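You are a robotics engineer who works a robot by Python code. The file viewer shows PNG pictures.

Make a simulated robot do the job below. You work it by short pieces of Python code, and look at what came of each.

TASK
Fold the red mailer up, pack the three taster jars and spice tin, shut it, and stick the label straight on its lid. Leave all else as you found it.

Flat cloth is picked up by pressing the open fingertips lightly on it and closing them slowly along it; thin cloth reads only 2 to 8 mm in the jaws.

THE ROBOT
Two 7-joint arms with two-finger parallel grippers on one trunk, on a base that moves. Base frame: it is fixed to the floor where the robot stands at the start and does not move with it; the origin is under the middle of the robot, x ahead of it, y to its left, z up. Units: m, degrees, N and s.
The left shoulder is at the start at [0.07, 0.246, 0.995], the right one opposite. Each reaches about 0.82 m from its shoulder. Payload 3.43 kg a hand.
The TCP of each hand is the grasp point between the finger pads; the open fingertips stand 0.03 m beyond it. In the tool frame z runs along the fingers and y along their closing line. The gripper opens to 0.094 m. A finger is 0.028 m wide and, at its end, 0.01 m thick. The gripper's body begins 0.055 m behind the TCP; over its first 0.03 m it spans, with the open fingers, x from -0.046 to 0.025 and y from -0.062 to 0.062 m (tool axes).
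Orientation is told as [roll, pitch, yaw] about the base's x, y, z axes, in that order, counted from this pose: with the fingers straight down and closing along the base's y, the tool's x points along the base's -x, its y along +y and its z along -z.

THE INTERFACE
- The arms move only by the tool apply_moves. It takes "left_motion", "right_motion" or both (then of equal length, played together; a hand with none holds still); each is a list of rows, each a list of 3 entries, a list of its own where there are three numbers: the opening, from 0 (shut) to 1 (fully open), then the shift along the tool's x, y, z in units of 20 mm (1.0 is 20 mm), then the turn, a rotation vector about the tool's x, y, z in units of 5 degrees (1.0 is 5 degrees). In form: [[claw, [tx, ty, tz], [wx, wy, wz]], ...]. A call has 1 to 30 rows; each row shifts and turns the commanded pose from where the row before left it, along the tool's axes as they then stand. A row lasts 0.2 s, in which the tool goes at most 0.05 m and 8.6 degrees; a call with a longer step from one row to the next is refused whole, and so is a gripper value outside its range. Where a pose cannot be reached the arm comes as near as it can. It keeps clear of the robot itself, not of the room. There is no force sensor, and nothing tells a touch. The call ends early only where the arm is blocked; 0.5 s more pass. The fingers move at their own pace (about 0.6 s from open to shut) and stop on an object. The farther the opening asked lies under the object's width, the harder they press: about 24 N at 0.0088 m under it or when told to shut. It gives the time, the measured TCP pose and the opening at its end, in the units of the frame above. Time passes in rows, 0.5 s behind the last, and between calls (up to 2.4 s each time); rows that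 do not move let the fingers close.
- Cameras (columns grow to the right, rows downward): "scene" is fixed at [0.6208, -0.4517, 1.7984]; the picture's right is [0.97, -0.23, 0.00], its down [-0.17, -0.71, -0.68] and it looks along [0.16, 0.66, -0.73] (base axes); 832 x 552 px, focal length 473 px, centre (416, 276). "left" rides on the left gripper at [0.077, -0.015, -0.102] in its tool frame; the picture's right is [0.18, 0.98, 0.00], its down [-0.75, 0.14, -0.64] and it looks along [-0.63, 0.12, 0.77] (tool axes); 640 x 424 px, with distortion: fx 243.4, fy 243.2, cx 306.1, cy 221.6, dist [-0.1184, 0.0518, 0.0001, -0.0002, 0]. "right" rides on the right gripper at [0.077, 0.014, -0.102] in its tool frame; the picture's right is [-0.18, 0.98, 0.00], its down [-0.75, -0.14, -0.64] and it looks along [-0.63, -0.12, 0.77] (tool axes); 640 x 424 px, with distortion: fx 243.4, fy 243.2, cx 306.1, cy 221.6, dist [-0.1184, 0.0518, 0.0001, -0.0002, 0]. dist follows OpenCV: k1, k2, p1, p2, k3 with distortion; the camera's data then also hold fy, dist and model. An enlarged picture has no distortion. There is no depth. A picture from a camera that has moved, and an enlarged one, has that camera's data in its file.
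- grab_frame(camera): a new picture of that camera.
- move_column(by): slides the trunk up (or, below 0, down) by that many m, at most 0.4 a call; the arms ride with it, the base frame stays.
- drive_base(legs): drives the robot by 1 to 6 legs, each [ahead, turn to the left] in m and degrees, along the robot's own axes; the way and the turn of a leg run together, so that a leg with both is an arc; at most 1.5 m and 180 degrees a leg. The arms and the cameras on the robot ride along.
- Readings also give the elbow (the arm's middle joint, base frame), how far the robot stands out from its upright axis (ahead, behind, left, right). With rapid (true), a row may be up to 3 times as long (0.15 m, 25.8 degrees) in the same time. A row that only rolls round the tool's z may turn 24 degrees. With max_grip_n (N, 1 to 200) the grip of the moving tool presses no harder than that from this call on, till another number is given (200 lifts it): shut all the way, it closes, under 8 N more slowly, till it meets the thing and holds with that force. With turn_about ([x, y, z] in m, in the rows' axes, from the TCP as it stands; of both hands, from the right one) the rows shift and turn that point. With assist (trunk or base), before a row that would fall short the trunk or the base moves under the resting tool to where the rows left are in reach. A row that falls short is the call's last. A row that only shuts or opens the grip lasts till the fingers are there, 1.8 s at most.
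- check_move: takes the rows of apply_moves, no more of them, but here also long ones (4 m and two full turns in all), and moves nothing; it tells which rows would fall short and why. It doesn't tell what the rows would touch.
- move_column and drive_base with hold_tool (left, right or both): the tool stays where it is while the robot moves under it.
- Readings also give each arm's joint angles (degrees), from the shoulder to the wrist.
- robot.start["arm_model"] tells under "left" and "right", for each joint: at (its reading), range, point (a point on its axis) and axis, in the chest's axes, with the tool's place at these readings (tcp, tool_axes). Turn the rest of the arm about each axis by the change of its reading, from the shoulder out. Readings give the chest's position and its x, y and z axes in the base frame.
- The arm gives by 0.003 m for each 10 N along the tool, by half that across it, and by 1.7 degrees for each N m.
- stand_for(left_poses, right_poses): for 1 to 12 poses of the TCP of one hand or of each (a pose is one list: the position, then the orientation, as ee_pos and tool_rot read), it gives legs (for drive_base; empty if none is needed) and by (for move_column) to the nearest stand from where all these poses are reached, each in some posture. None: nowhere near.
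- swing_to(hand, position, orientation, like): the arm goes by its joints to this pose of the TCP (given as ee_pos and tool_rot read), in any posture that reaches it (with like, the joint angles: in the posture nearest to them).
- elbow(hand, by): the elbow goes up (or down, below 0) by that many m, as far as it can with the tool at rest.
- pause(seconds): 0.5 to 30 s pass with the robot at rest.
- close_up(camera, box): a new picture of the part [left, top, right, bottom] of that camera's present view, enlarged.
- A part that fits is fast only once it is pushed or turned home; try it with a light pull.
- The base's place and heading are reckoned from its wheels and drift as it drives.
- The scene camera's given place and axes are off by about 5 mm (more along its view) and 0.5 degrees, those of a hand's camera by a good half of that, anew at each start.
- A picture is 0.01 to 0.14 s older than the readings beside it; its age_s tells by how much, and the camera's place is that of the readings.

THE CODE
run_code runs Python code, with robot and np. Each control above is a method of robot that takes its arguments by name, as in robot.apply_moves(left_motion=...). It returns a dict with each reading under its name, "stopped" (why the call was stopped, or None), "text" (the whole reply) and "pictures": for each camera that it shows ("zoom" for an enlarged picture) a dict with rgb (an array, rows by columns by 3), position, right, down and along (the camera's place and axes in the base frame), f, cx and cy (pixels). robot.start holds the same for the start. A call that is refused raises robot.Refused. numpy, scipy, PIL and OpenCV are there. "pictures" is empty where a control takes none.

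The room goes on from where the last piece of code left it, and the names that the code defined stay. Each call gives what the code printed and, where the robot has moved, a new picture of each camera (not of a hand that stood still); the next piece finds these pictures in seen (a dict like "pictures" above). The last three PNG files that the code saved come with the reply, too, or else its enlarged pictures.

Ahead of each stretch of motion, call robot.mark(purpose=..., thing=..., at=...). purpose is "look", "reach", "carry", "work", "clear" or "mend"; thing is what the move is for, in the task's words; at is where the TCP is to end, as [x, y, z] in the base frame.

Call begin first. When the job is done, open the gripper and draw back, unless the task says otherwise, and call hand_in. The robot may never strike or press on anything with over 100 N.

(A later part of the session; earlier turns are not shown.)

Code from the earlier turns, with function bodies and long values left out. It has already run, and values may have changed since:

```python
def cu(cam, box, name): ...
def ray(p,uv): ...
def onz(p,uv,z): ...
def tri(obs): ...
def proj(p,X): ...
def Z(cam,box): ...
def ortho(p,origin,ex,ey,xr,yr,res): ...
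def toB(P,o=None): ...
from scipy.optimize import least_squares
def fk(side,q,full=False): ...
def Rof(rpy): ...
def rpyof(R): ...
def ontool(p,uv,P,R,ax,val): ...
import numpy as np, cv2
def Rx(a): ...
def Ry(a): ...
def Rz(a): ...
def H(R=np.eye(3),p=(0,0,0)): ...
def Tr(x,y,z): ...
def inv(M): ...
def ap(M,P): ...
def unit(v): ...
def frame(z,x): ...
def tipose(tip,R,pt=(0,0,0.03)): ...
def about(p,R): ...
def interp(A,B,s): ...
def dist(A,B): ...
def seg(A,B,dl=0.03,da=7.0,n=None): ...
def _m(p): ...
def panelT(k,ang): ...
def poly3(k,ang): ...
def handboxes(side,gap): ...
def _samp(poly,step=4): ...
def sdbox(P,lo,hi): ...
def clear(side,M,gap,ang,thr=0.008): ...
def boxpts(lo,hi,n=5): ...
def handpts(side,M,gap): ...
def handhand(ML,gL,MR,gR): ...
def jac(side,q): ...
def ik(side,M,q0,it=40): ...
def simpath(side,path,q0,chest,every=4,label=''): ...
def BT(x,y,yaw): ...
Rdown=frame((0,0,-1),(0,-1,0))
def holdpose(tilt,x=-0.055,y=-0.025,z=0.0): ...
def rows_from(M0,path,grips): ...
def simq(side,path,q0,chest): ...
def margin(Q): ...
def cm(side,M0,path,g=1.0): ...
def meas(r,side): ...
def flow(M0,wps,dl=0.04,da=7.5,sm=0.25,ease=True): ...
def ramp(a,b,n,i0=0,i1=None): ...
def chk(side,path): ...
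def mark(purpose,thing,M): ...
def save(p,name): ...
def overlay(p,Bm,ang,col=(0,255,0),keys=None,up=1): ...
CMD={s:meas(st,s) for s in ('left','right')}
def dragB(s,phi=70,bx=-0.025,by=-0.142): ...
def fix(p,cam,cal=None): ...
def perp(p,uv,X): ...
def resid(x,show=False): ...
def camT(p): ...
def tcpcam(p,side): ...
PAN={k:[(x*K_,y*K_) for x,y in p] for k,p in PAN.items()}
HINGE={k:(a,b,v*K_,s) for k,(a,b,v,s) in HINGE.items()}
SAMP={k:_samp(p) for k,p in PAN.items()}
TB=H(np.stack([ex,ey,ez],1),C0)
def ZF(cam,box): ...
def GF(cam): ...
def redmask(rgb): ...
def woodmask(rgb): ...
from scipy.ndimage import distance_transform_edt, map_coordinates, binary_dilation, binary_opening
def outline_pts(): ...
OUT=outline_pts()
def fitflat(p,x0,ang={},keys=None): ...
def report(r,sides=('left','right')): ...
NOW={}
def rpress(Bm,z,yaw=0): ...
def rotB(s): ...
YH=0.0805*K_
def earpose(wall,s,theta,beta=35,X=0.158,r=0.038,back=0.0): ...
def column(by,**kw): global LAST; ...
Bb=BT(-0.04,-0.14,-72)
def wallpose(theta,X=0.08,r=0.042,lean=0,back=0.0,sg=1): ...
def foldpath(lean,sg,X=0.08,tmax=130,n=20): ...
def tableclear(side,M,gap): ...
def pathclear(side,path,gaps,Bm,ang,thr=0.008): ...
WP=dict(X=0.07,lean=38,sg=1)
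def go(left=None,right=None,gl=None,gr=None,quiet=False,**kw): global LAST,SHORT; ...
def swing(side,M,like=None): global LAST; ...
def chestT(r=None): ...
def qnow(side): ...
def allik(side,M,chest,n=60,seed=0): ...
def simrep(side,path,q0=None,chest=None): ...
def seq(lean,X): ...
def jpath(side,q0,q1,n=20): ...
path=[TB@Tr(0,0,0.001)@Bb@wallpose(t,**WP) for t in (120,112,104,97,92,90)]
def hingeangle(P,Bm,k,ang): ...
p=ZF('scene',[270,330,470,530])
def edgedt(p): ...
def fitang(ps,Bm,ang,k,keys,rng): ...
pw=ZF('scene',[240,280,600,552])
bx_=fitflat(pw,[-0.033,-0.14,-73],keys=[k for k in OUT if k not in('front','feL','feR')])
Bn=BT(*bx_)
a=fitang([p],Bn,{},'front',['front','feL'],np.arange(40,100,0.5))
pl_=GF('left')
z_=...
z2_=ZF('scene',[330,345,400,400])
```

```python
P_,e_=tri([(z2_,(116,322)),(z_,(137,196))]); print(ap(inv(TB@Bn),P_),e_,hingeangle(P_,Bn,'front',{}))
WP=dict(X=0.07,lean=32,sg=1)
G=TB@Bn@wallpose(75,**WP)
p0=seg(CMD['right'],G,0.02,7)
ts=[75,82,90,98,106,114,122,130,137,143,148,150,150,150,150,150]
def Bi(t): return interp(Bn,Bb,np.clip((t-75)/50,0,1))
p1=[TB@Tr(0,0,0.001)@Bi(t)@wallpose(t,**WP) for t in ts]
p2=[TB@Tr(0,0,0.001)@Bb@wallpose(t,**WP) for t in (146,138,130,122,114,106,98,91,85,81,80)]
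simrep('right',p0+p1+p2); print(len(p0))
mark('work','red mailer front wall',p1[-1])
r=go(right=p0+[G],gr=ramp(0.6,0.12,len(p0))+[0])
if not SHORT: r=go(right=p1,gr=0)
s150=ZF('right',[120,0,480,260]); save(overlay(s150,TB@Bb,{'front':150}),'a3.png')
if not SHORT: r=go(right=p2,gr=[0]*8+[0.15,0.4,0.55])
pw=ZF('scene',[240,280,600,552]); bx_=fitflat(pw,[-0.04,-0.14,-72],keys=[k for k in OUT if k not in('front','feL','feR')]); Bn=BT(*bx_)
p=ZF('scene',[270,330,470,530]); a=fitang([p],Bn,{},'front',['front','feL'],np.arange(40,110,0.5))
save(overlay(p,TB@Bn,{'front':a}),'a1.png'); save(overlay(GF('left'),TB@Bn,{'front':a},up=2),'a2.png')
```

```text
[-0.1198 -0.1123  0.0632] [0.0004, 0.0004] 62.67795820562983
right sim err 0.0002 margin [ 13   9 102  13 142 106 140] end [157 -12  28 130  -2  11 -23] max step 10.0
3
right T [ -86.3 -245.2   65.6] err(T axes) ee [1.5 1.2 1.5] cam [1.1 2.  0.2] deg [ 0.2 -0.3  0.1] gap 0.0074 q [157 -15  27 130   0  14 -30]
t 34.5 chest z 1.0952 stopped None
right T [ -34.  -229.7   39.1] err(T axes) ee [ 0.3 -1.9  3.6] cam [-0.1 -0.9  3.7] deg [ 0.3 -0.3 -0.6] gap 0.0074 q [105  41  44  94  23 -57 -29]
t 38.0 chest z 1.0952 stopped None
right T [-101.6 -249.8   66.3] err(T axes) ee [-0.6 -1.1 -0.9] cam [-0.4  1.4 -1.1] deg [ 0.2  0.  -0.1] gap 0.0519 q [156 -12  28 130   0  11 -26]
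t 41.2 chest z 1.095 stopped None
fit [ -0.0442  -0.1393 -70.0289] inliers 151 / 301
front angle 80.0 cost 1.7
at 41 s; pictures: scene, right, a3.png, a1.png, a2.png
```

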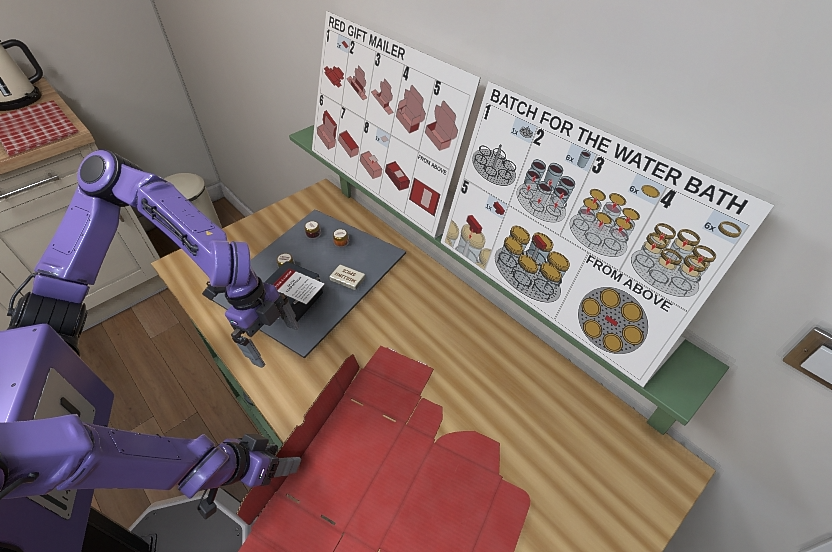

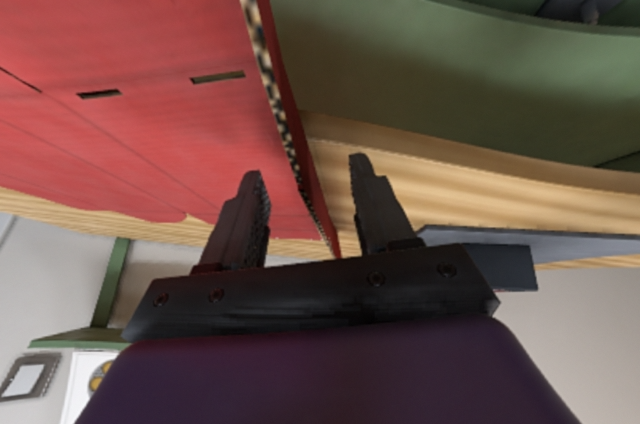

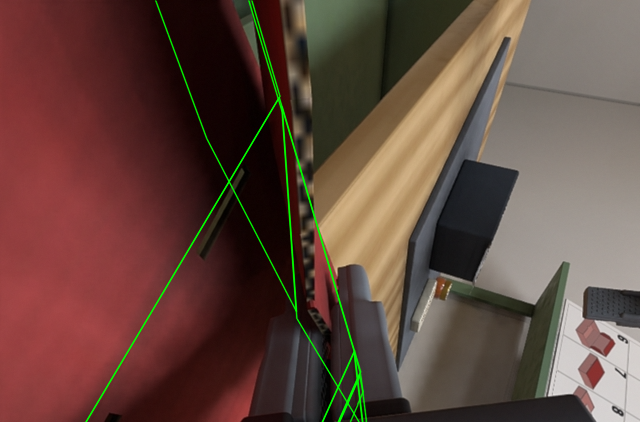

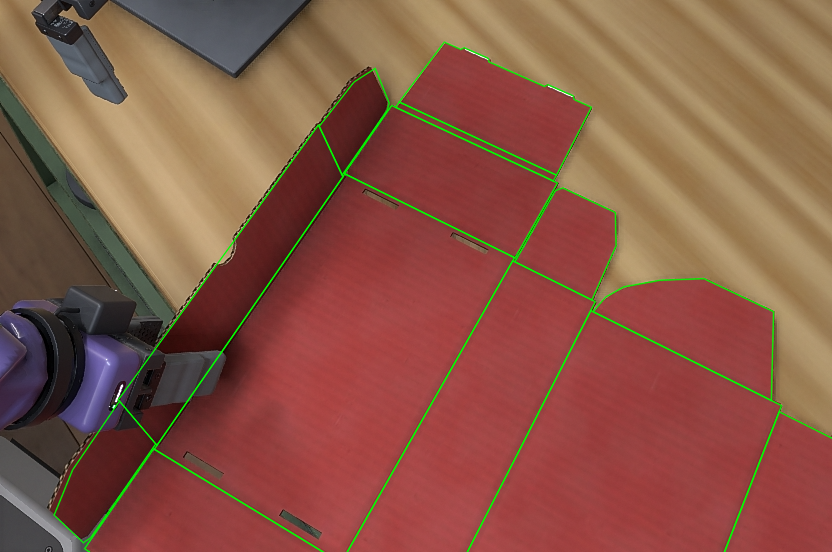

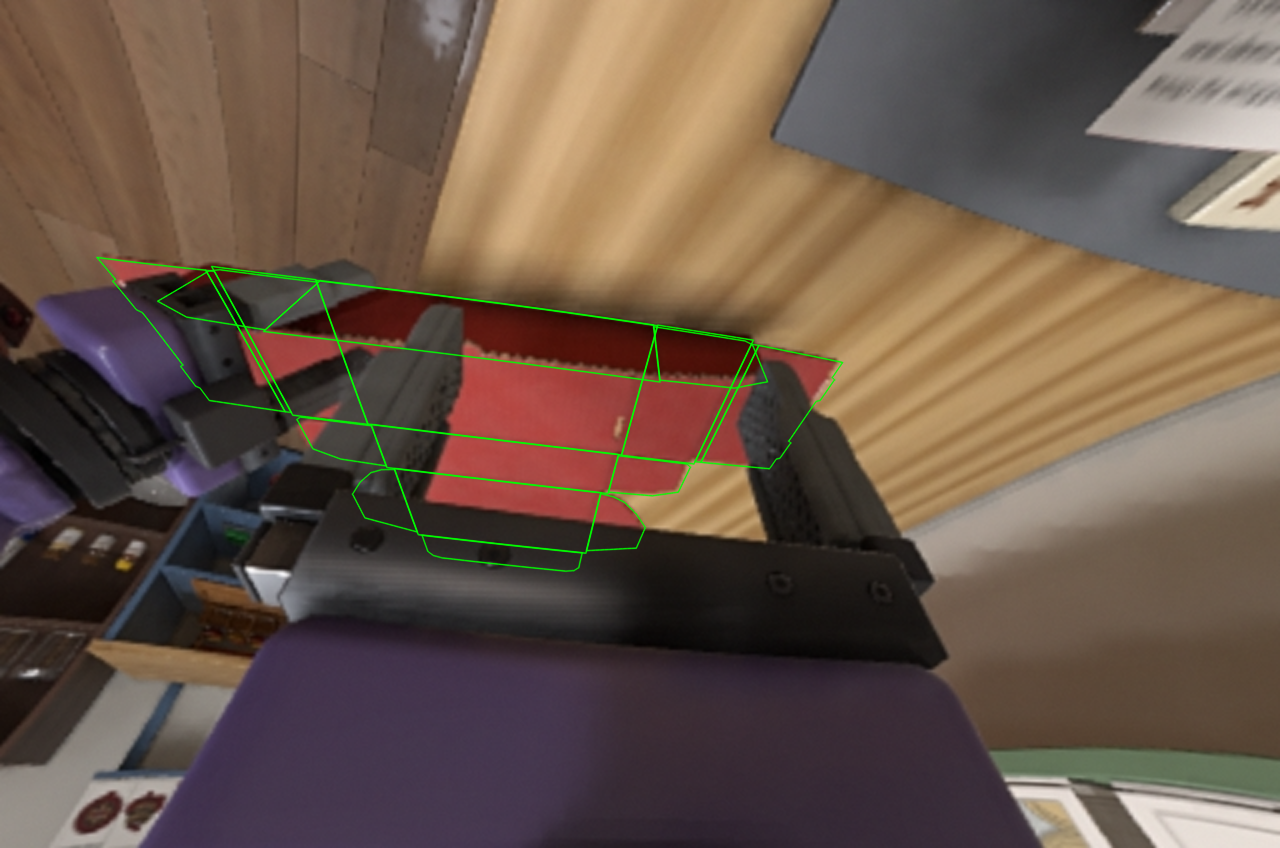

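```python
z_=ZF('left',[30,105,150,185]); 
im=overlay(z_,TB@Bn,{'front':78},keys=['inR','outR']); im=overlay(dict(z_,rgb=im),TB@Bn,{'outR':-8},col=(0,0,255),keys=['inR']); save(im,'a1.png')
z2_=ZF('scene',[330,345,400,400]); z3_=ZF('left',[300,150,430,230]); save(z2_,'a2.png'); save(z3_,'a3.png')
```

```text
at 41 s; pictures: a1.png, a2.png, a3.png
```

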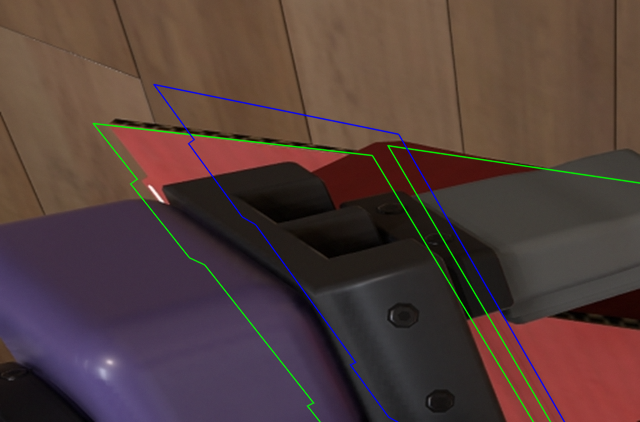

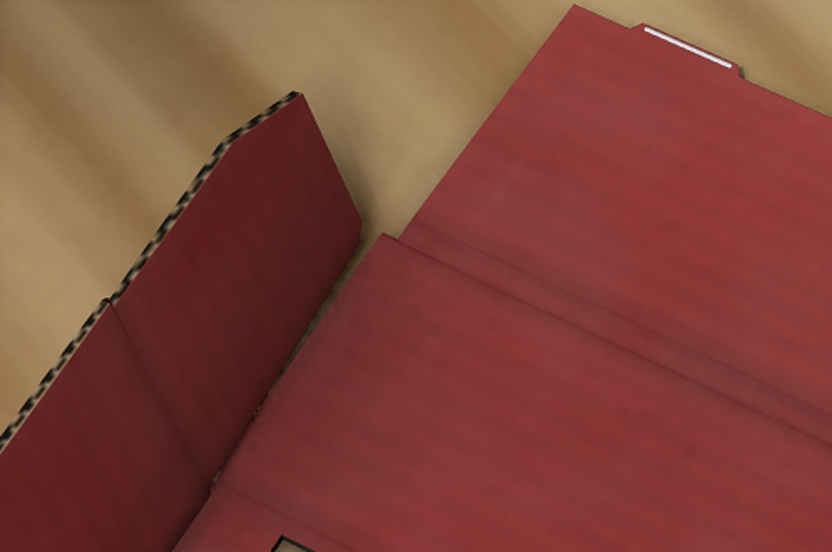

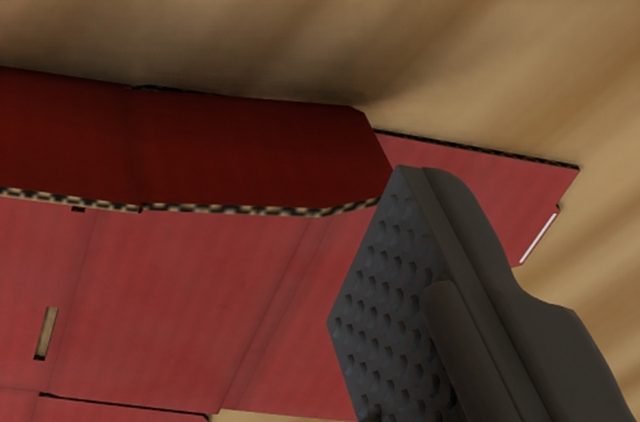

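```python
P_,e_=tri([(z2_,(111,301)),(z3_,(141,212))]); print(ap(inv(TB@Bn),P_),e_,hingeangle(P_,Bn,'front',{}))
ANG={'front':78}
for beta,X,rr_ in ((35,0.158,0.040),(42,0.160,0.040),(48,0.165,0.040)):
    EP=dict(beta=beta,X=X,r=rr_)
    print('beta',beta,tableclear('right',TB@Bn@earpose('back',1,0,**EP),0.035))
    for t in (0,135,140,145):
        print('  ',t,[(a_,b_,float(d)) for a_,b_,d in clear('right',earpose('back',1,t,**EP),0.007,dict(ANG,back=t),0.008) if b_!='beR'])
    p4=flow(CMD['right'],[TB@Bn@wallpose(80,back=0.05,**WP),TB@Bn@Tr(0.0,0,0.07)@earpose('back',1,25,back=0.05,**EP),TB@Bn@earpose('back',1,0,back=0.06,**EP)])
    p5=[TB@Bn@earpose('back',1,t,**EP) for t in range(0,141,7)]
    print(len(p4)); Q=simrep('right',p4); Q=simrep('right',p5,Q[-1])
    pathclear('right',p4,0.4,Bn,ANG,0.012)
```

```text
[-0.1202 -0.0929  0.07  ] [0.0005, 0.0005] 79.25886384525693
beta 35 (np.float64(0.0148), 'tip-')
   0 []
   135 [('body', 'inR', 7.9)]
   140 [('body', 'inR', 1.0)]
   145 [('tip+', 'outR', 6.1), ('body', 'inR', -3.9), ('upper', 'inR', 4.5)]
16
right sim err 0.0002 margin [  8  14 103   8  97  55 138] end [  82   50   44   55   67 -109  -10] max step 13.0
right sim err 0.0001 margin [ 28  70 105   6  99  67  45] end [ 121   59   19  138  -43   60 -127] max step 10.0
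  row 1 [('tip+', 'front', 4.0), ('tip+', 'feR', 8.1)] table 0.08940000000000001 tip-
  row 2 [('tip+', 'front', 8.3), ('tip+', 'feR', 8.9)] table 0.0891 tip-
beta 42 (np.float64(0.0157), 'tip-')
   0 []
   135 []
   140 [('body', 'inR', 6.9)]
   145 [('tip+', 'outR', 6.7), ('body', 'inR', 0.1)]
16
right sim err 0.0002 margin [  8  14  99   8  91  39 138] end [  76   43   48   40   73 -125    4] max step 13.0
right sim err 0.0002 margin [ 24  60 104   4  97  55  54] end [ 129   37   13  140  -34   73 -118] max step 12.0
  row 1 [('tip+', 'front', 3.8), ('tip+', 'feR', 8.2)] table 0.0892 tip-
  row 2 [('tip+', 'front', 9.2), ('tip+', 'feR', 9.7)] table 0.0891 tip-
beta 48 (np.float64(0.0177), 'upper')
   0 []
   135 []
   140 []
   145 [('upper', 'feR', 7.6), ('tip+', 'outR', 7.2), ('body', 'inR', 3.1)]
16
right sim err 0.0013 margin [  8  14  85   8  76   8 138] end [  64   30   62   11   88 -156   34] max step 23.0
right sim err 0.3408 margin [88 31 81  0 73  4 67] end [  71   13   33    2   49  -77 -105] max step 30.0
  row 1 [('tip+', 'front', 3.6), ('tip+', 'feR', 8.1)] table 0.0891 tip-
  row 2 [('tip+', 'front', 10.0), ('tip+', 'feR', 10.4)] table 0.08929999999999999 tip-
at 41 s; pictures: none, as the robot has not moved
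```

```python
EP=dict(beta=38,X=0.158,r=0.040); ANG={'front':79}
p4=flow(CMD['right'],[CMD['right']@Tr(0,0,-0.05),TB@Bn@Tr(0.0,0,0.07)@earpose('back',1,25,back=0.05,**EP),TB@Bn@earpose('back',1,0,back=0.058,**EP)])
g=ramp(0.55,0.38,len(p4),4,9); simrep('right',p4); pathclear('right',p4,g,Bn,ANG,0.01)
mark('reach','red mailer back wall',TB@Bn@earpose('back',1,0,**EP))
r=go(right=p4,gr=g)
pw=ZF('scene',[240,280,600,552]); bx_=fitflat(pw,bx_,keys=[k for k in OUT if k not in('front','feL','feR')]); Bn=BT(*bx_)
save(overlay(GF('right'),TB@Bn,ANG,up=2),'a1.png')
```

```text
right sim err 0.0002 margin [  7  13 102   8  95  50 138] end [  80   47   45   50   69 -114   -5] max step 13.0
  row 2 [('tip+', 'front', 5.7), ('tip+', 'feR', 7.7)] table 0.0885 tip-
right T [ 197.3 -292.4   -0.5] err(T axes) ee [0.7 0.  0.8] cam [ 0.4  1.9 -0. ] deg [-0.  -0.2  0.1] gap 0.036 q [  80   47   45   49   69 -115   -5]
t 44.9 chest z 1.0954 stopped None
fit [ -0.0442  -0.1393 -70.0378] inliers 151 / 301
at 45 s; pictures: scene, right, a1.png
```

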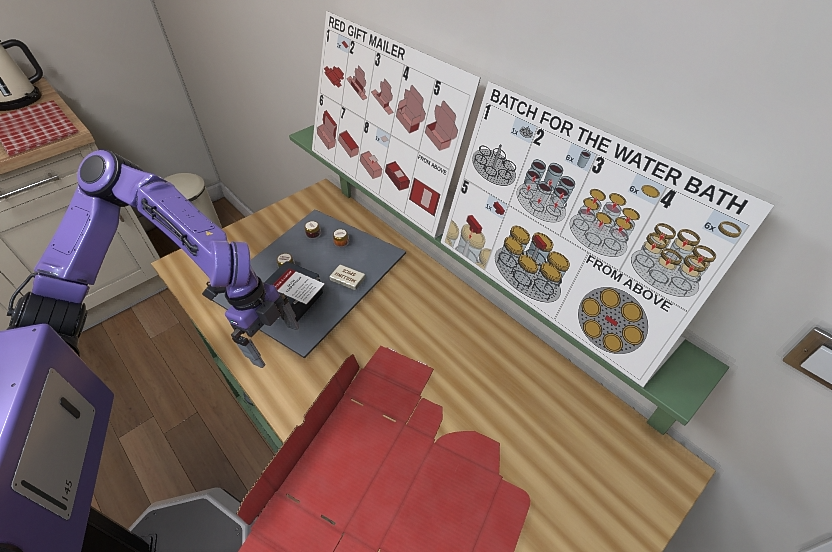

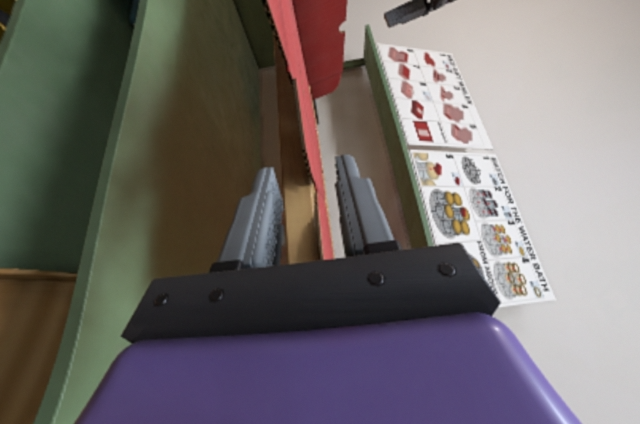

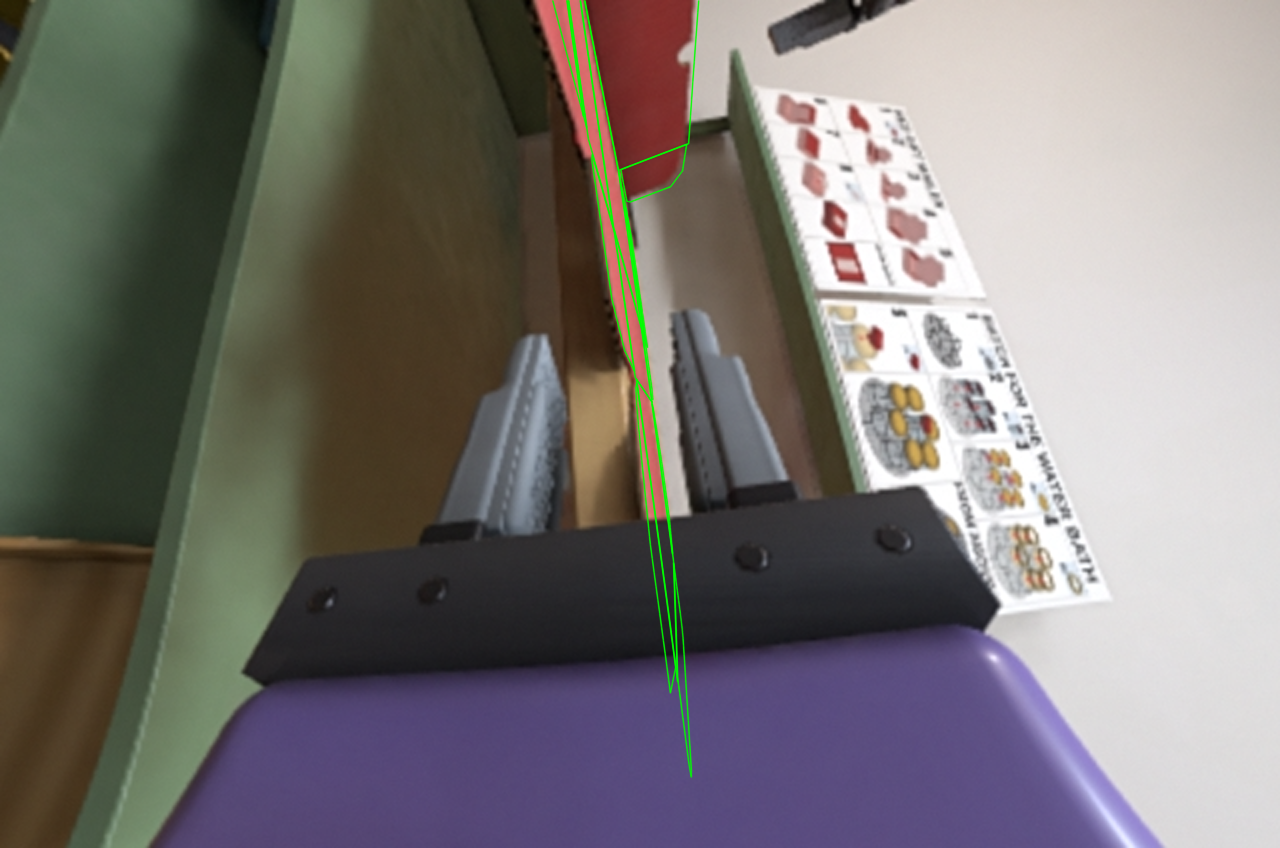

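```python
r=go(right=[TB@Bn@earpose('back',1,0,back=b,**EP) for b in (0.045,0.022,0.005,0,0)],gr=[0.35,0.3,0.25,0.2,0.0])
ts=[2,7,14,22,30,38,46,54,62,70,78,85,90]
path=[TB@Tr(0,0,0.0012*min(1,t/10))@Bn@earpose('back',1,t,**EP) for t in ts]
mark('work','red mailer back wall',path[-1])
if not SHORT: r=go(right=path,gr=0)
save(overlay(ZF('scene',[240,280,600,552]),TB@Bn,dict(ANG,back=90)),'a1.png')
```

```text
right T [ 148.2 -263.    -0.5] err(T axes) ee [ 1.3 -1.1 -0.2] cam [0.1 0.5 0.7] deg [ 0.2 -0.1  0.1] gap 0.0064 q [  84   45   43   59   66 -103  -14]
t 46.6 chest z 1.0954 stopped None
right T [  95.1 -281.9   60.1] err(T axes) ee [ 1.8 -0.1 -0.1] cam [1.7 1.2 0.8] deg [ 0.2  0.2 -0.1] gap 0.0064 q [143  59  11 123   2  -5 -86]
t 49.8 chest z 1.0965 stopped None
at 50 s; pictures: scene, right, a1.png
```

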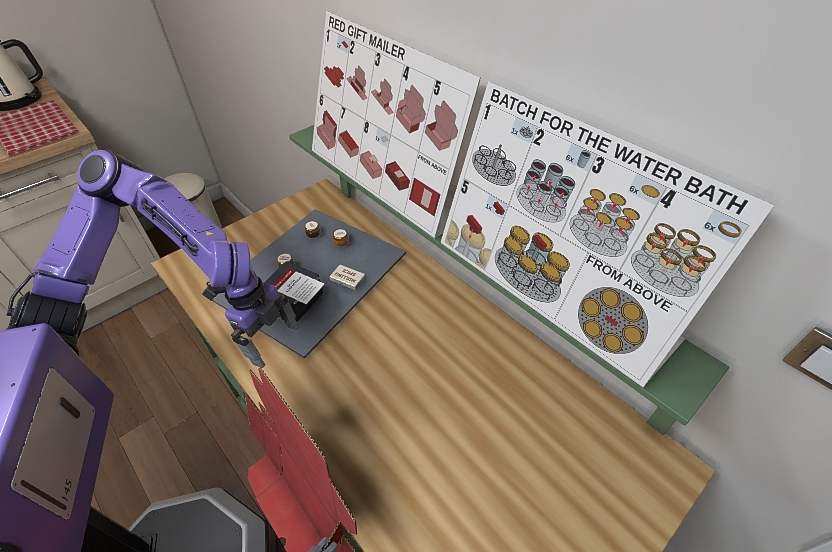

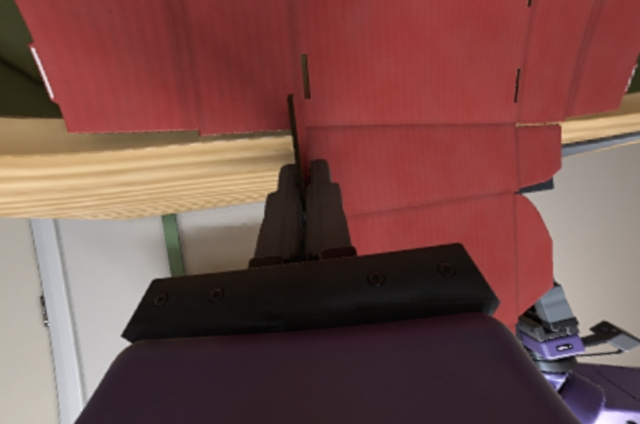

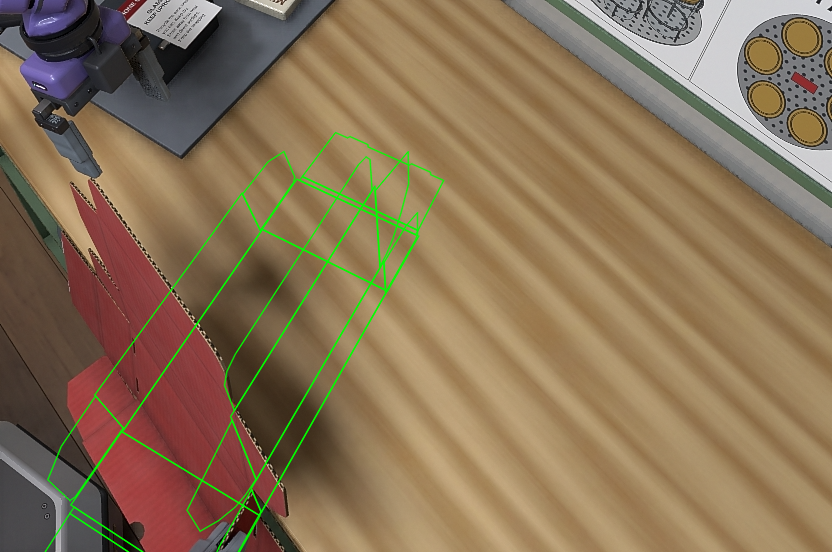

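```python
GE=earpose('back',1,0,**EP)     # hand in the flat blank's frame
def blank_from_hand(M,A): return inv(TB)@M@inv(panelT('beR',A)@GE)
pr_=GF('right'); ps_=ZF('scene',[200,340,420,552]); pl_=GF('left')
def fitpsi(A):
    Bm=blank_from_hand(NOW['right'],A); return Bm
best=[]
obs=[((-0.1,0,0),None)]
for psi in (60,70,80):
    A=dict(ANG,beR=psi); Bm=blank_from_hand(NOW['right'],A)
    print(psi,proj(pr_,ap(TB@Bm,[(-0.1165,0.042,0),(0.1165,0.042,0),(-0.194,0.086,0),(0.273,0.073,0)])).round(0).tolist())
A=dict(ANG,beR=72); Bm=blank_from_hand(NOW['right'],A)
save(overlay(pr_,TB@Bm,A,up=2),'a1.png'); save(overlay(ps_,TB@Bm,A),'a2.png'); save(overlay(pl_,TB@Bm,A,up=2),'a3.png')
```

```text
60 [[478.0, 110.0], [303.0, 90.0], [516.0, 146.0], [48.0, 128.0]]
70 [[518.0, 91.0], [304.0, 90.0], [576.0, 129.0], [80.0, 145.0]]
80 [[575.0, 61.0], [304.0, 89.0], [696.0, 91.0], [108.0, 156.0]]
at 50 s; pictures: a1.png, a2.png, a3.png
```

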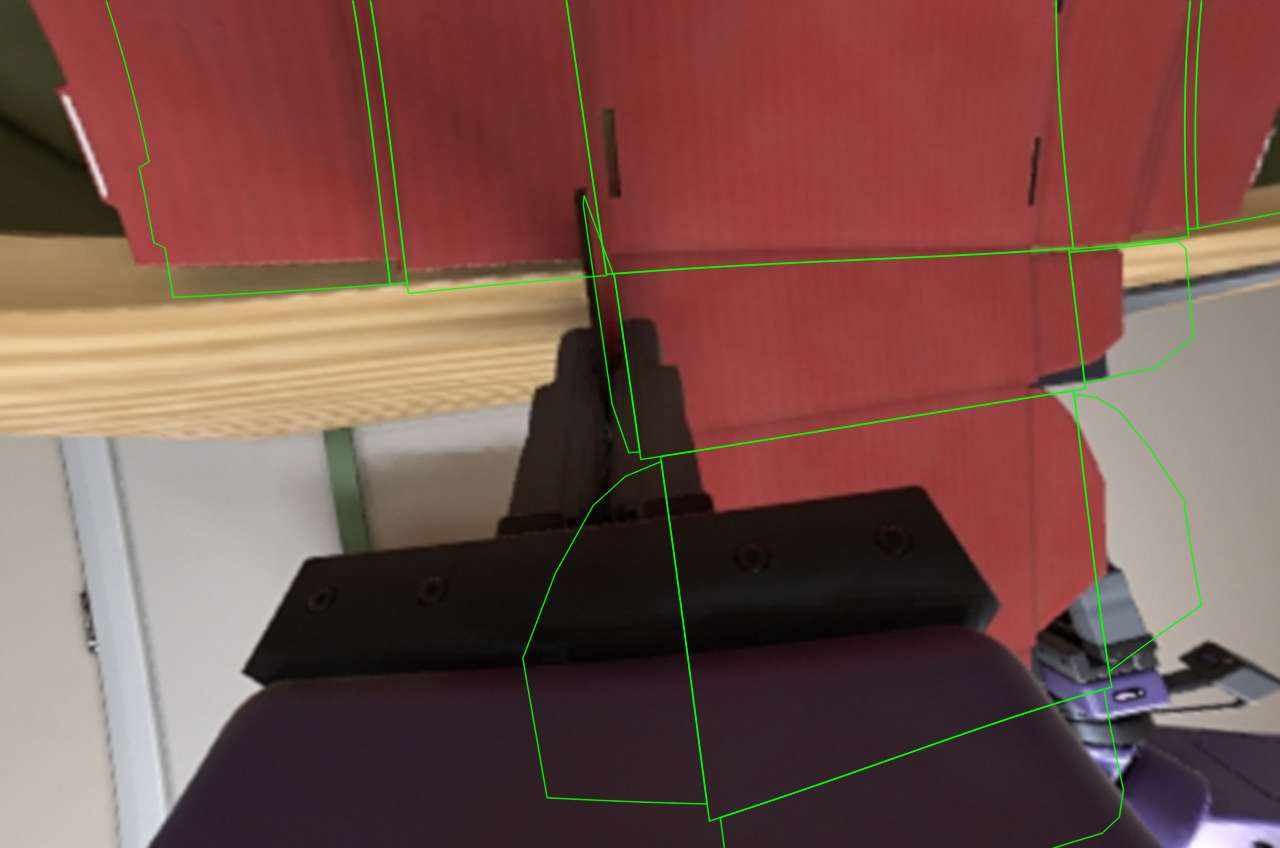

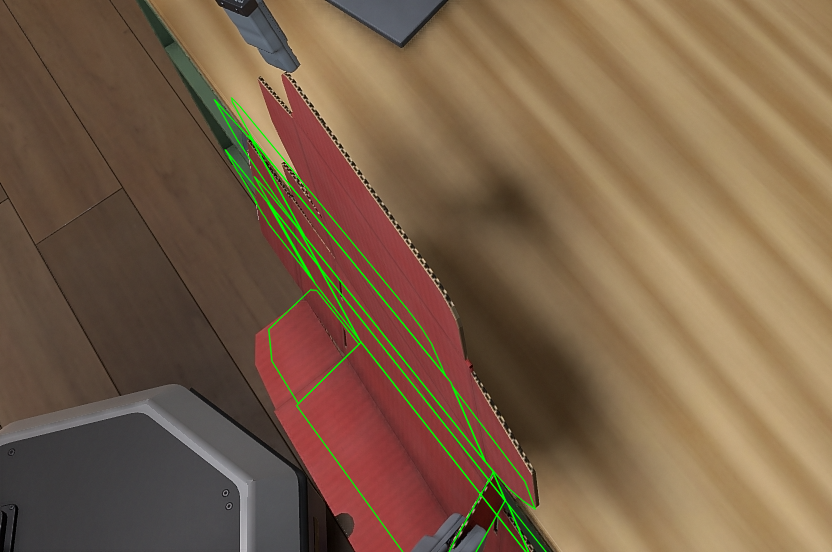

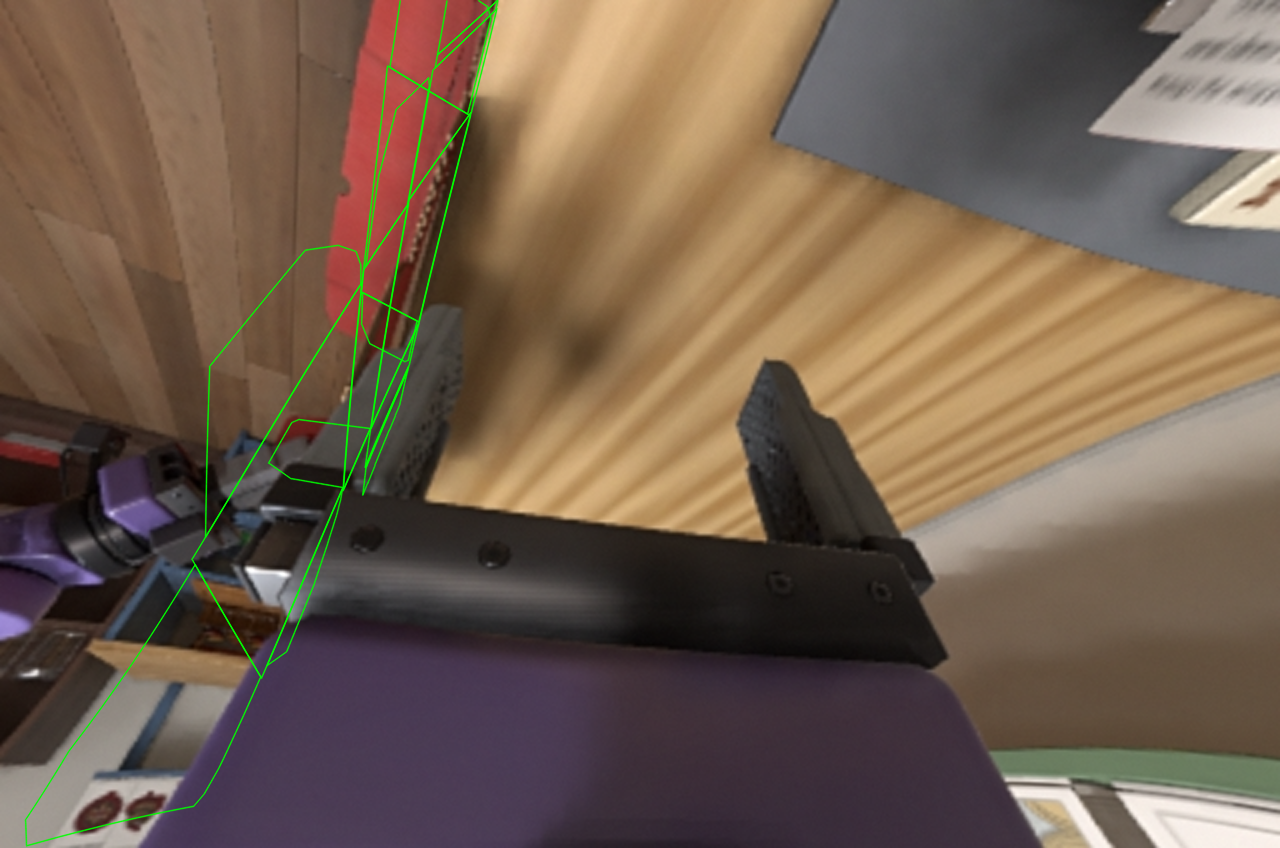

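```python
OB=[(pr_,'base',(116.3,25.7),(304.5,55)),(pr_,'base',(116.3,58.4),(308,98)),(pr_,'base',(-116.3,25.7),(518,69)),(pr_,'base',(-116.3,58.4),(516,102.5)),
(pr_,'lid',(-112,153),(517.5,193)),(pr_,'inR',(273,73),(67.5,133)),(pr_,'outR',(196,80),(204,136)),(ps_,'duL',(-175,276),(262,78)),(ps_,'lid',(112,306),(468,367)),(ps_,'duR',(175,276),(534,468)),(ps_,'front',(-119.7,-152.4),(273,412))]
def model(x):
    A=dict(beR=x[0],back=x[4],front=x[5],lid=x[6],outR=x[7]); S=about((0.18,0.135,0),Rz(x[3]))@Tr(x[1],x[2],0)
    return inv(TB)@NOW['right']@inv(panelT('beR',A)@S@GE),A,S
def f(x):
    Bm,A,S=model(x); return np.r_[np.concatenate([proj(p,ap(TB@Bm@panelT(k,A),(X/1000,Y/1000,0)))[0]-uv for p,k,(X,Y),uv in OB]),x[6]/5,x[7]/5]
s_=least_squares(f,[68,0,0,0,0,79,0,0],loss='soft_l1',x_scale=[1,.001,.001,1,1,1,1,1]); print(s_.x,np.round(f(s_.x),1))
Bm,A,SL=model(s_.x); print(Bm)
save(overlay(pr_,TB@Bm,A,up=2),'a1.png'); save(overlay(ps_,TB@Bm,A),'a2.png')
print('left hand to blank',clear('left',inv(TB@Bm)@NOW['left'],0.094,A,0.05))
ALL=lambda A: np.vstack([ap(panelT(k,A),SAMP[k][::3]) for k in PAN if k!='beR'])
def rest_on_table(M,S):
    "least ear angle at which the flat blank is clear of the table"
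    P=ALL({'front':79})
    for psi in np.arange(-10,100,1.0):
        Bm=inv(TB)@M@inv(panelT('beR',{'beR':psi})@S@GE)
        if sdbox(ap(Bm,P),(-0.88,-0.2207,-0.045),(0.485,0.4,-0.002)).min()>0: return psi,Bm
    return None,None
for t in (90,75,60,45,30,20,10,5,0):
    M=TB@Tr(0,0,0.003)@Bn@earpose('back',1,t,**EP); psi,B_=rest_on_table(M,SL)
    print(t,psi,np.round(B_[:3,3],3),'normal',np.round(B_[:3,2],2),[(a_,b_,float(d)) for a_,b_,d in clear('left',inv(TB@B_)@NOW['left'],0.094,{'front':79},0.02)][:4])
```

```text
[67.9111  0.0026  0.005  -1.1327 11.7605 74.1732 -2.95    2.1264] [-0.8  0.8 -0.6  2.8 -0.1 -1.  -2.6  0.1 -1.6 -2.3  0.1  0.1 -2.   0.  -4.8 -0.3  2.1 -0.2  0.2  4.3 -0.2  0.2 -0.6  0.4]
[[ 0.9993  0.0043 -0.0372 -0.0475]
 [-0.0373  0.22   -0.9748 -0.2355]
 [ 0.004   0.9755  0.22   -0.0825]
 [ 0.      0.      0.      1.    ]]
left hand to blank [('tip-', 'duL', np.float64(19.6)), ('fin-', 'duL', np.float64(19.4))]
90 70.0 [-0.048 -0.225 -0.084] normal [-0.   -1.    0.02] []
75 69.0 [-0.066 -0.229 -0.052] normal [-0.   -0.99  0.11] []
60 67.0 [-0.075 -0.228 -0.017] normal [ 0.   -0.98  0.21] [('tip-', 'inL', 15.5)]
45 61.0 [-0.076 -0.216  0.016] normal [-0.01 -0.93  0.36] [('tip-', 'inL', 15.6)]
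30 51.0 [-0.069 -0.196  0.04 ] normal [-0.02 -0.83  0.55] [('tip-', 'feL', 18.0), ('tip+', 'inL', -2.2), ('fin+', 'inL', -1.9)]
20 39.0 [-0.062 -0.174  0.044] normal [-0.02 -0.68  0.73] []
10 20.0 [-0.055 -0.151  0.028] normal [-0.03 -0.37  0.93] []
5 9.0 [-0.053 -0.144  0.014] normal [-0.02 -0.18  0.98] []
0 0.0 [-0.052 -0.142  0.003] normal [0. 0. 1.] []
at 50 s; pictures: a1.png, a2.png
```

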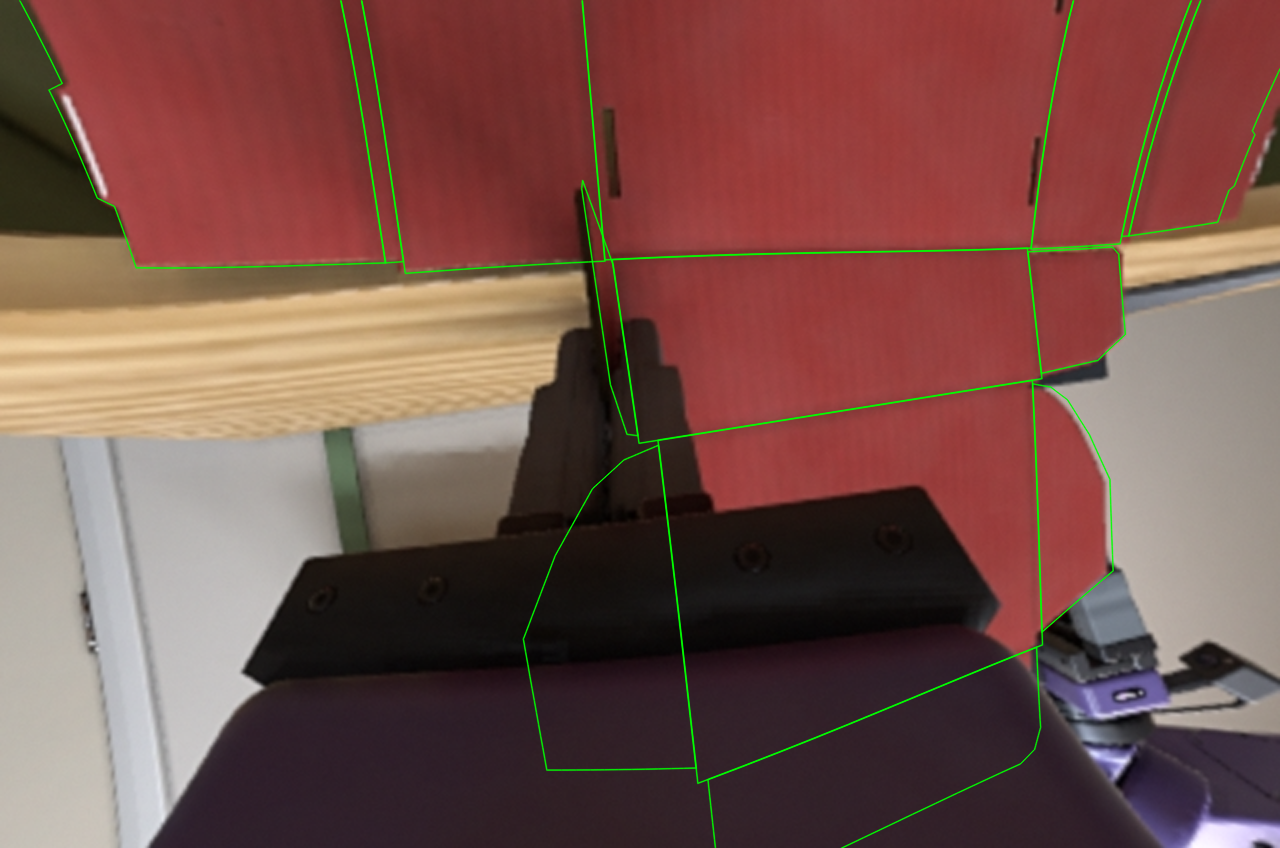

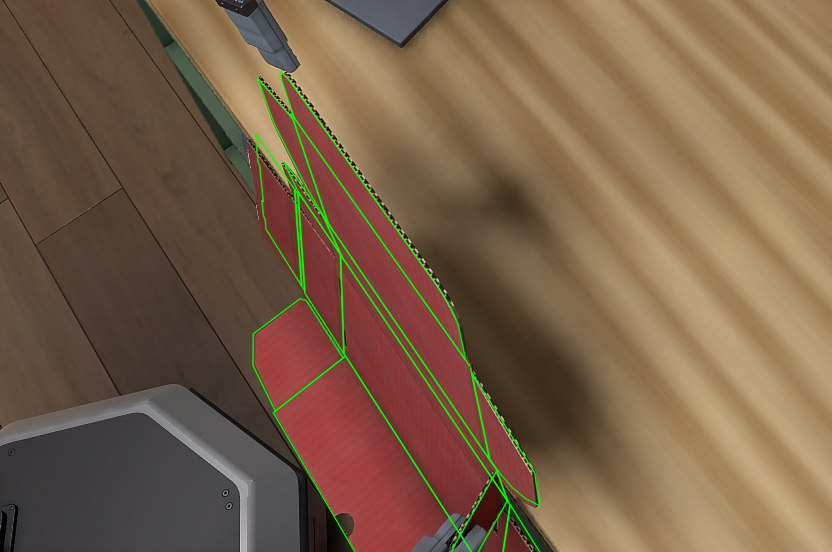

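```python
ts=[87,82,76,69,62,55,48,41,35,29,24,19,15,12,9,7]
path=[TB@Tr(0,0,0.003)@Bn@earpose('back',1,t,**EP) for t in ts]
simrep('right',path)
# left: holder on the far side flap, jaws along the box's depth, camera outward
def lhold(Bm,z,X=-0.235,Y=0.0,tilt=24): 
    R=Rz(-8)@Ry(-tilt)@frame((0,0,-1),(-1,0,0)); return R
Bl=BT(-0.052,-0.142,-70)
for nm,R_ in (('cam-Y',Rx(25)@Rdown),('cam-X',frame((0,0.4,-1),(-1,0,0))),('cam-Y30',Rx(32)@Rdown)):
    M=tipose((-0.238,0,0),R_,(0.014,0,0.03)); pl=flow(CMD['left'],[Tr(0,0,0.12)@CMD['left'],TB@Bl@Tr(0,0,0.1)@M,TB@Bl@M]); print(nm); simrep('left',pl)
    print([(t,a_,b_,float(d)) for t in (90,120,140,155,170) for a_,b_,d in clear('left',M,0.04,{'back':t,'front':79},0.015) if b_ not in('inL','outL','strL')])
Lup=TB@tipose((-0.27,-0.10,0.29),Rz(-70)@Rx(25)@Rdown)
pl=flow(CMD['left'],[Lup],dl=0.03); simrep('left',pl)
mark('mend','red mailer',path[-1])
r=go(left=pl,right=path,gr=0)
```

```text
right sim err 0.0002 margin [ 27  70 108  23 103  68  88] end [ 90  47  39  64  61 -96 -21] max step 8.0
cam-Y
left sim err 0.0001 margin [ 21  45  87  30 120  70 137] end [ 98  22  59  54 -44 -56  -3] max step 8.0
[(120, 'body', 'duL', 4.9), (120, 'upper', 'duL', 12.9), (140, 'body', 'duL', 4.9), (140, 'upper', 'duL', 12.9), (155, 'body', 'duL', 13.5), (170, 'tip-', 'beL', 14.4)]
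cam-X
left sim err 0.0001 margin [ 21  49  72  30 105  68  89] end [ 91  26  74  59 -59 -66 -83] max step 11.0
[(90, 'body', 'feL', 4.2), (120, 'body', 'feL', 4.2), (120, 'body', 'duL', 2.9), (120, 'upper', 'duL', -2.3), (120, 'wrist', 'duL', 4.0), (140, 'body', 'feL', 4.2), (140, 'body', 'duL', 2.9), (140, 'upper', 'duL', -11.1), (140, 'wrist', 'duL', 12.1), (155, 'body', 'feL', 4.2), (155, 'body', 'duL', 2.9), (155, 'upper', 'duL', 4.0), (170, 'body', 'feL', 4.2)]
cam-Y30
left sim err 0.0000 margin [ 21  51  86  30 115  70 137] end [ 98  28  60  62 -49 -46  -5] max step 7.0
[(120, 'body', 'duL', 13.3), (120, 'upper', 'duL', 12.9), (140, 'body', 'duL', 4.9), (140, 'upper', 'duL', 12.9), (155, 'body', 'duL', 6.0)]
left sim err 0.0002 margin [ 18  71  91  28 126  77 138] end [152  56  56 111 -32 -87  31] max step 2.0
left T [-282.2 -103.   318.4] err(T axes) ee [-0.2  0.4  1.9] cam [-0.4  2.   0.7] deg [0.2 0.2 0. ] gap 0.094 q [152  56  56 110 -32 -88  32]
right T [ 147.7 -262.2    8.5] err(T axes) ee [ 0.3 -0.1 -1.7] cam [ 0.5  1.4 -0.3] deg [-0.2 -0.3 -0.2] gap 0.0064 q [ 90  47  40  65  60 -96 -21]
t 53.6 chest z 1.0963 stopped None
at 54 s; pictures: scene, right, left
```

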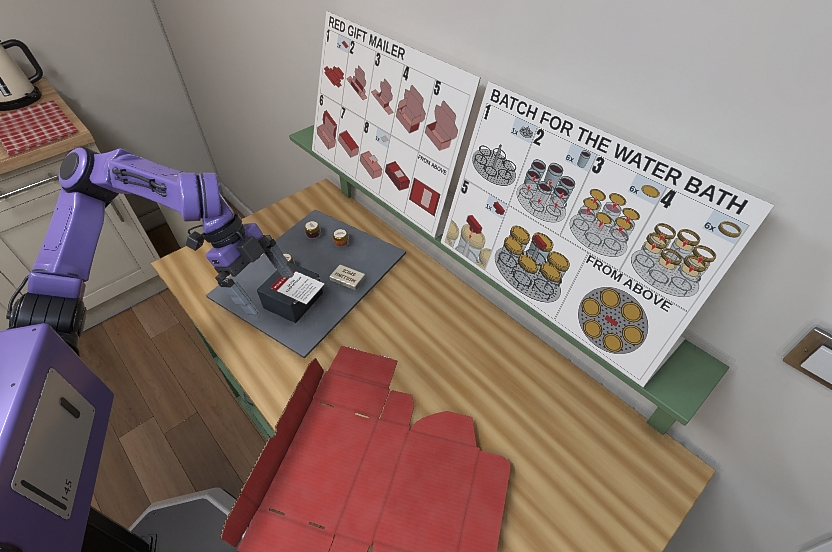

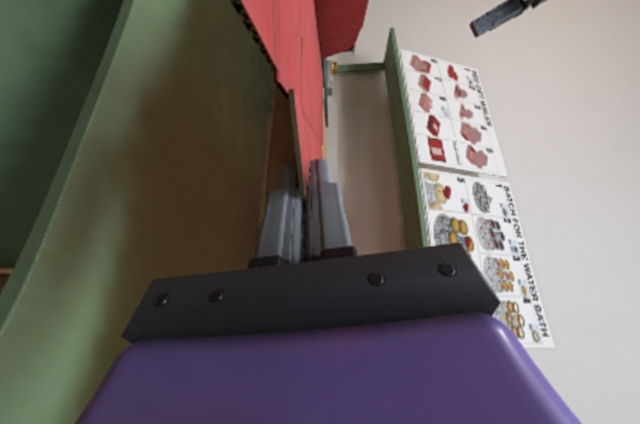

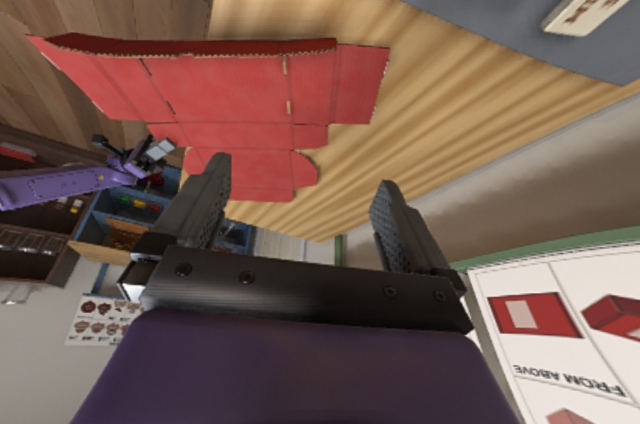

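```python
pl_=GF('left'); ps_=ZF('scene',[200,320,540,552]); pz=ZF('left',[10,10,410,230])
def chamfer(views,fun,x0,xs,keys=None,prior=None,scales=(12,4,1.5)):
    dts=[]
    for p in views:
        m=binary_opening(redmask(p['rgb']),iterations=1); dts.append(distance_transform_edt(~(m&binary_dilation(~m))))
    def f(x):
        Bm,A=fun(x); P=ap(TB@Bm,np.vstack([ap(panelT(k,A),v) for k,v in OUT.items() if keys is None or k in keys])); out=[]
        for p,dt in zip(views,dts):
            uv=proj(p,P); out.append(map_coordinates(dt,[uv[:,1],uv[:,0]],order=1,cval=30))
        if prior is not None: out.append(prior(x))
        return np.concatenate(out)
    x=np.array(x0,float)
    for sc_ in scales: x=least_squares(f,x,loss='cauchy',f_scale=sc_,x_scale=xs).x
    print('fit',np.round(x,4),'inl',(f(x)<2).sum(),'/',len(f(x))); return x
def fun(x):
    Bm,A,S=model(np.r_[x,0,0]); return Bm,A
x=chamfer([ps_,pz],fun,[8,0.002,0.004,-1,5,77],[1,.001,.001,1,1,1])
Bm,A=fun(x); print(Bm); save(overlay(ps_,TB@Bm,A),'a1.png'); save(overlay(pz,TB@Bm,A),'a2.png')
```

```text
fit [  0.9903  -0.0006   0.0033 -10.8363   7.8507  76.5349] inl 449 / 788
[[ 0.5098  0.8602  0.0077 -0.0662]
 [-0.8602  0.5097  0.0155 -0.1772]
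 [ 0.0094 -0.0145  0.9999  0.0001]
 [ 0.      0.      0.      1.    ]]
at 54 s; pictures: a1.png, a2.png
```

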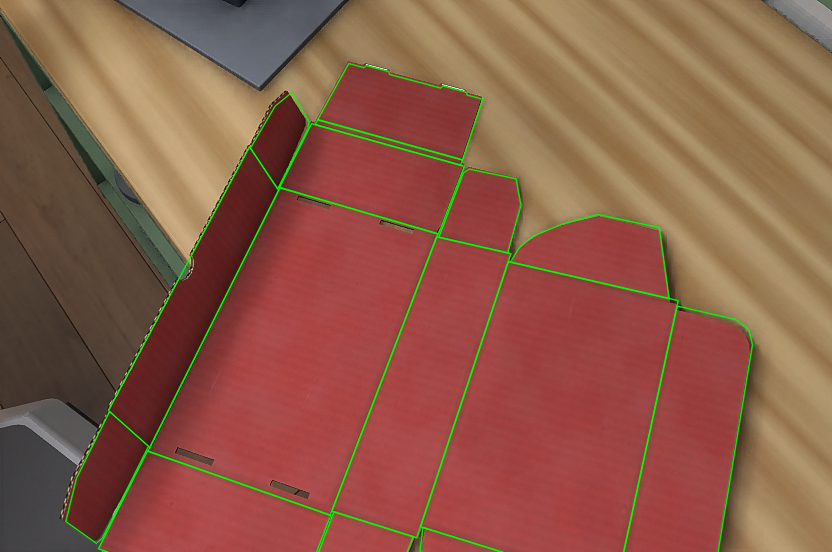

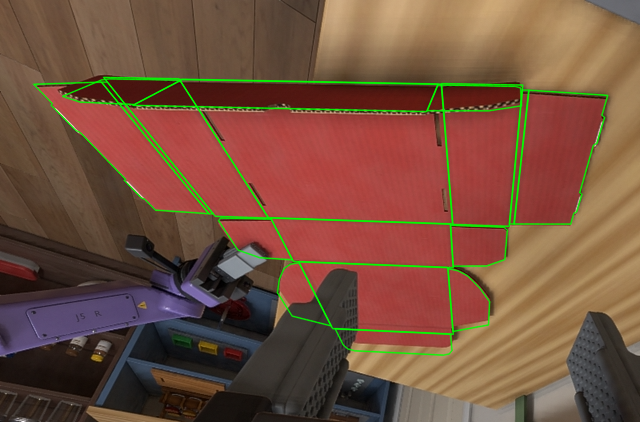

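```python
Bn=BT(Bm[0,3],Bm[1,3],np.degrees(np.arctan2(Bm[1,0],Bm[0,0]))); ANG={'front':77,'back':8}
for s in CMD: CMD[s][:3,3]+=TB[:3,:3]@np.array({'left':[0,0.001,0.0007],'right':[0.0006,0.001,0]}[s])
HLb=tipose((-0.242,0.0,0),Rx(25)@Rdown,(0.014,0,0.03))
pl=flow(CMD['left'],[TB@Bn@Tr(0,-0.01,0.07)@HLb,TB@Bn@Tr(0,0,0.004)@HLb])+[TB@Bn@Tr(0,0,z)@HLb for z in (-0.001,-0.004)]
g=ramp(1,0.38,len(pl),0,6); simrep('left',pl); pathclear('left',pl[:-3],g,Bn,ANG,0.01)
def backfold(t): return TB@Bn@about((0,YH,0),Rx(t-7.85))@inv(TB@Bn)@M_r0
M_r0=CMD['right'].copy()
for t in (125,130,135): print(t,[(a_,b_,float(d)) for a_,b_,d in clear('right',inv(TB@Bn)@backfold(t),0.007,dict(ANG,back=t),0.008) if b_!='beR'])
simrep('right',[backfold(t) for t in range(10,131,6)])
mark('reach','red mailer',pl[-1])
r=go(left=pl,gl=g)
```

```text
left sim err 0.0000 margin [ 21  58  92  34 101  79 141] end [110  35  49  84 -63 -45  24] max step 5.0
125 []
130 []
135 [('body', 'inR', 4.5)]
right sim err 0.0002 margin [ 33  60 107  11 105  69  52] end [ 107   87   40  133  -49   12 -109] max step 17.0
left T [-189.4   30.6   33.9] err(T axes) ee [-0.7 -0.   4.1] cam [ 0.7 -0.6  5.3] deg [ 0.4 -0.2 -0.2] gap 0.0363 q [110  35  50  85 -63 -46  24]
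t 56.3 chest z 1.0961 stopped None
at 56 s; pictures: scene, left
```

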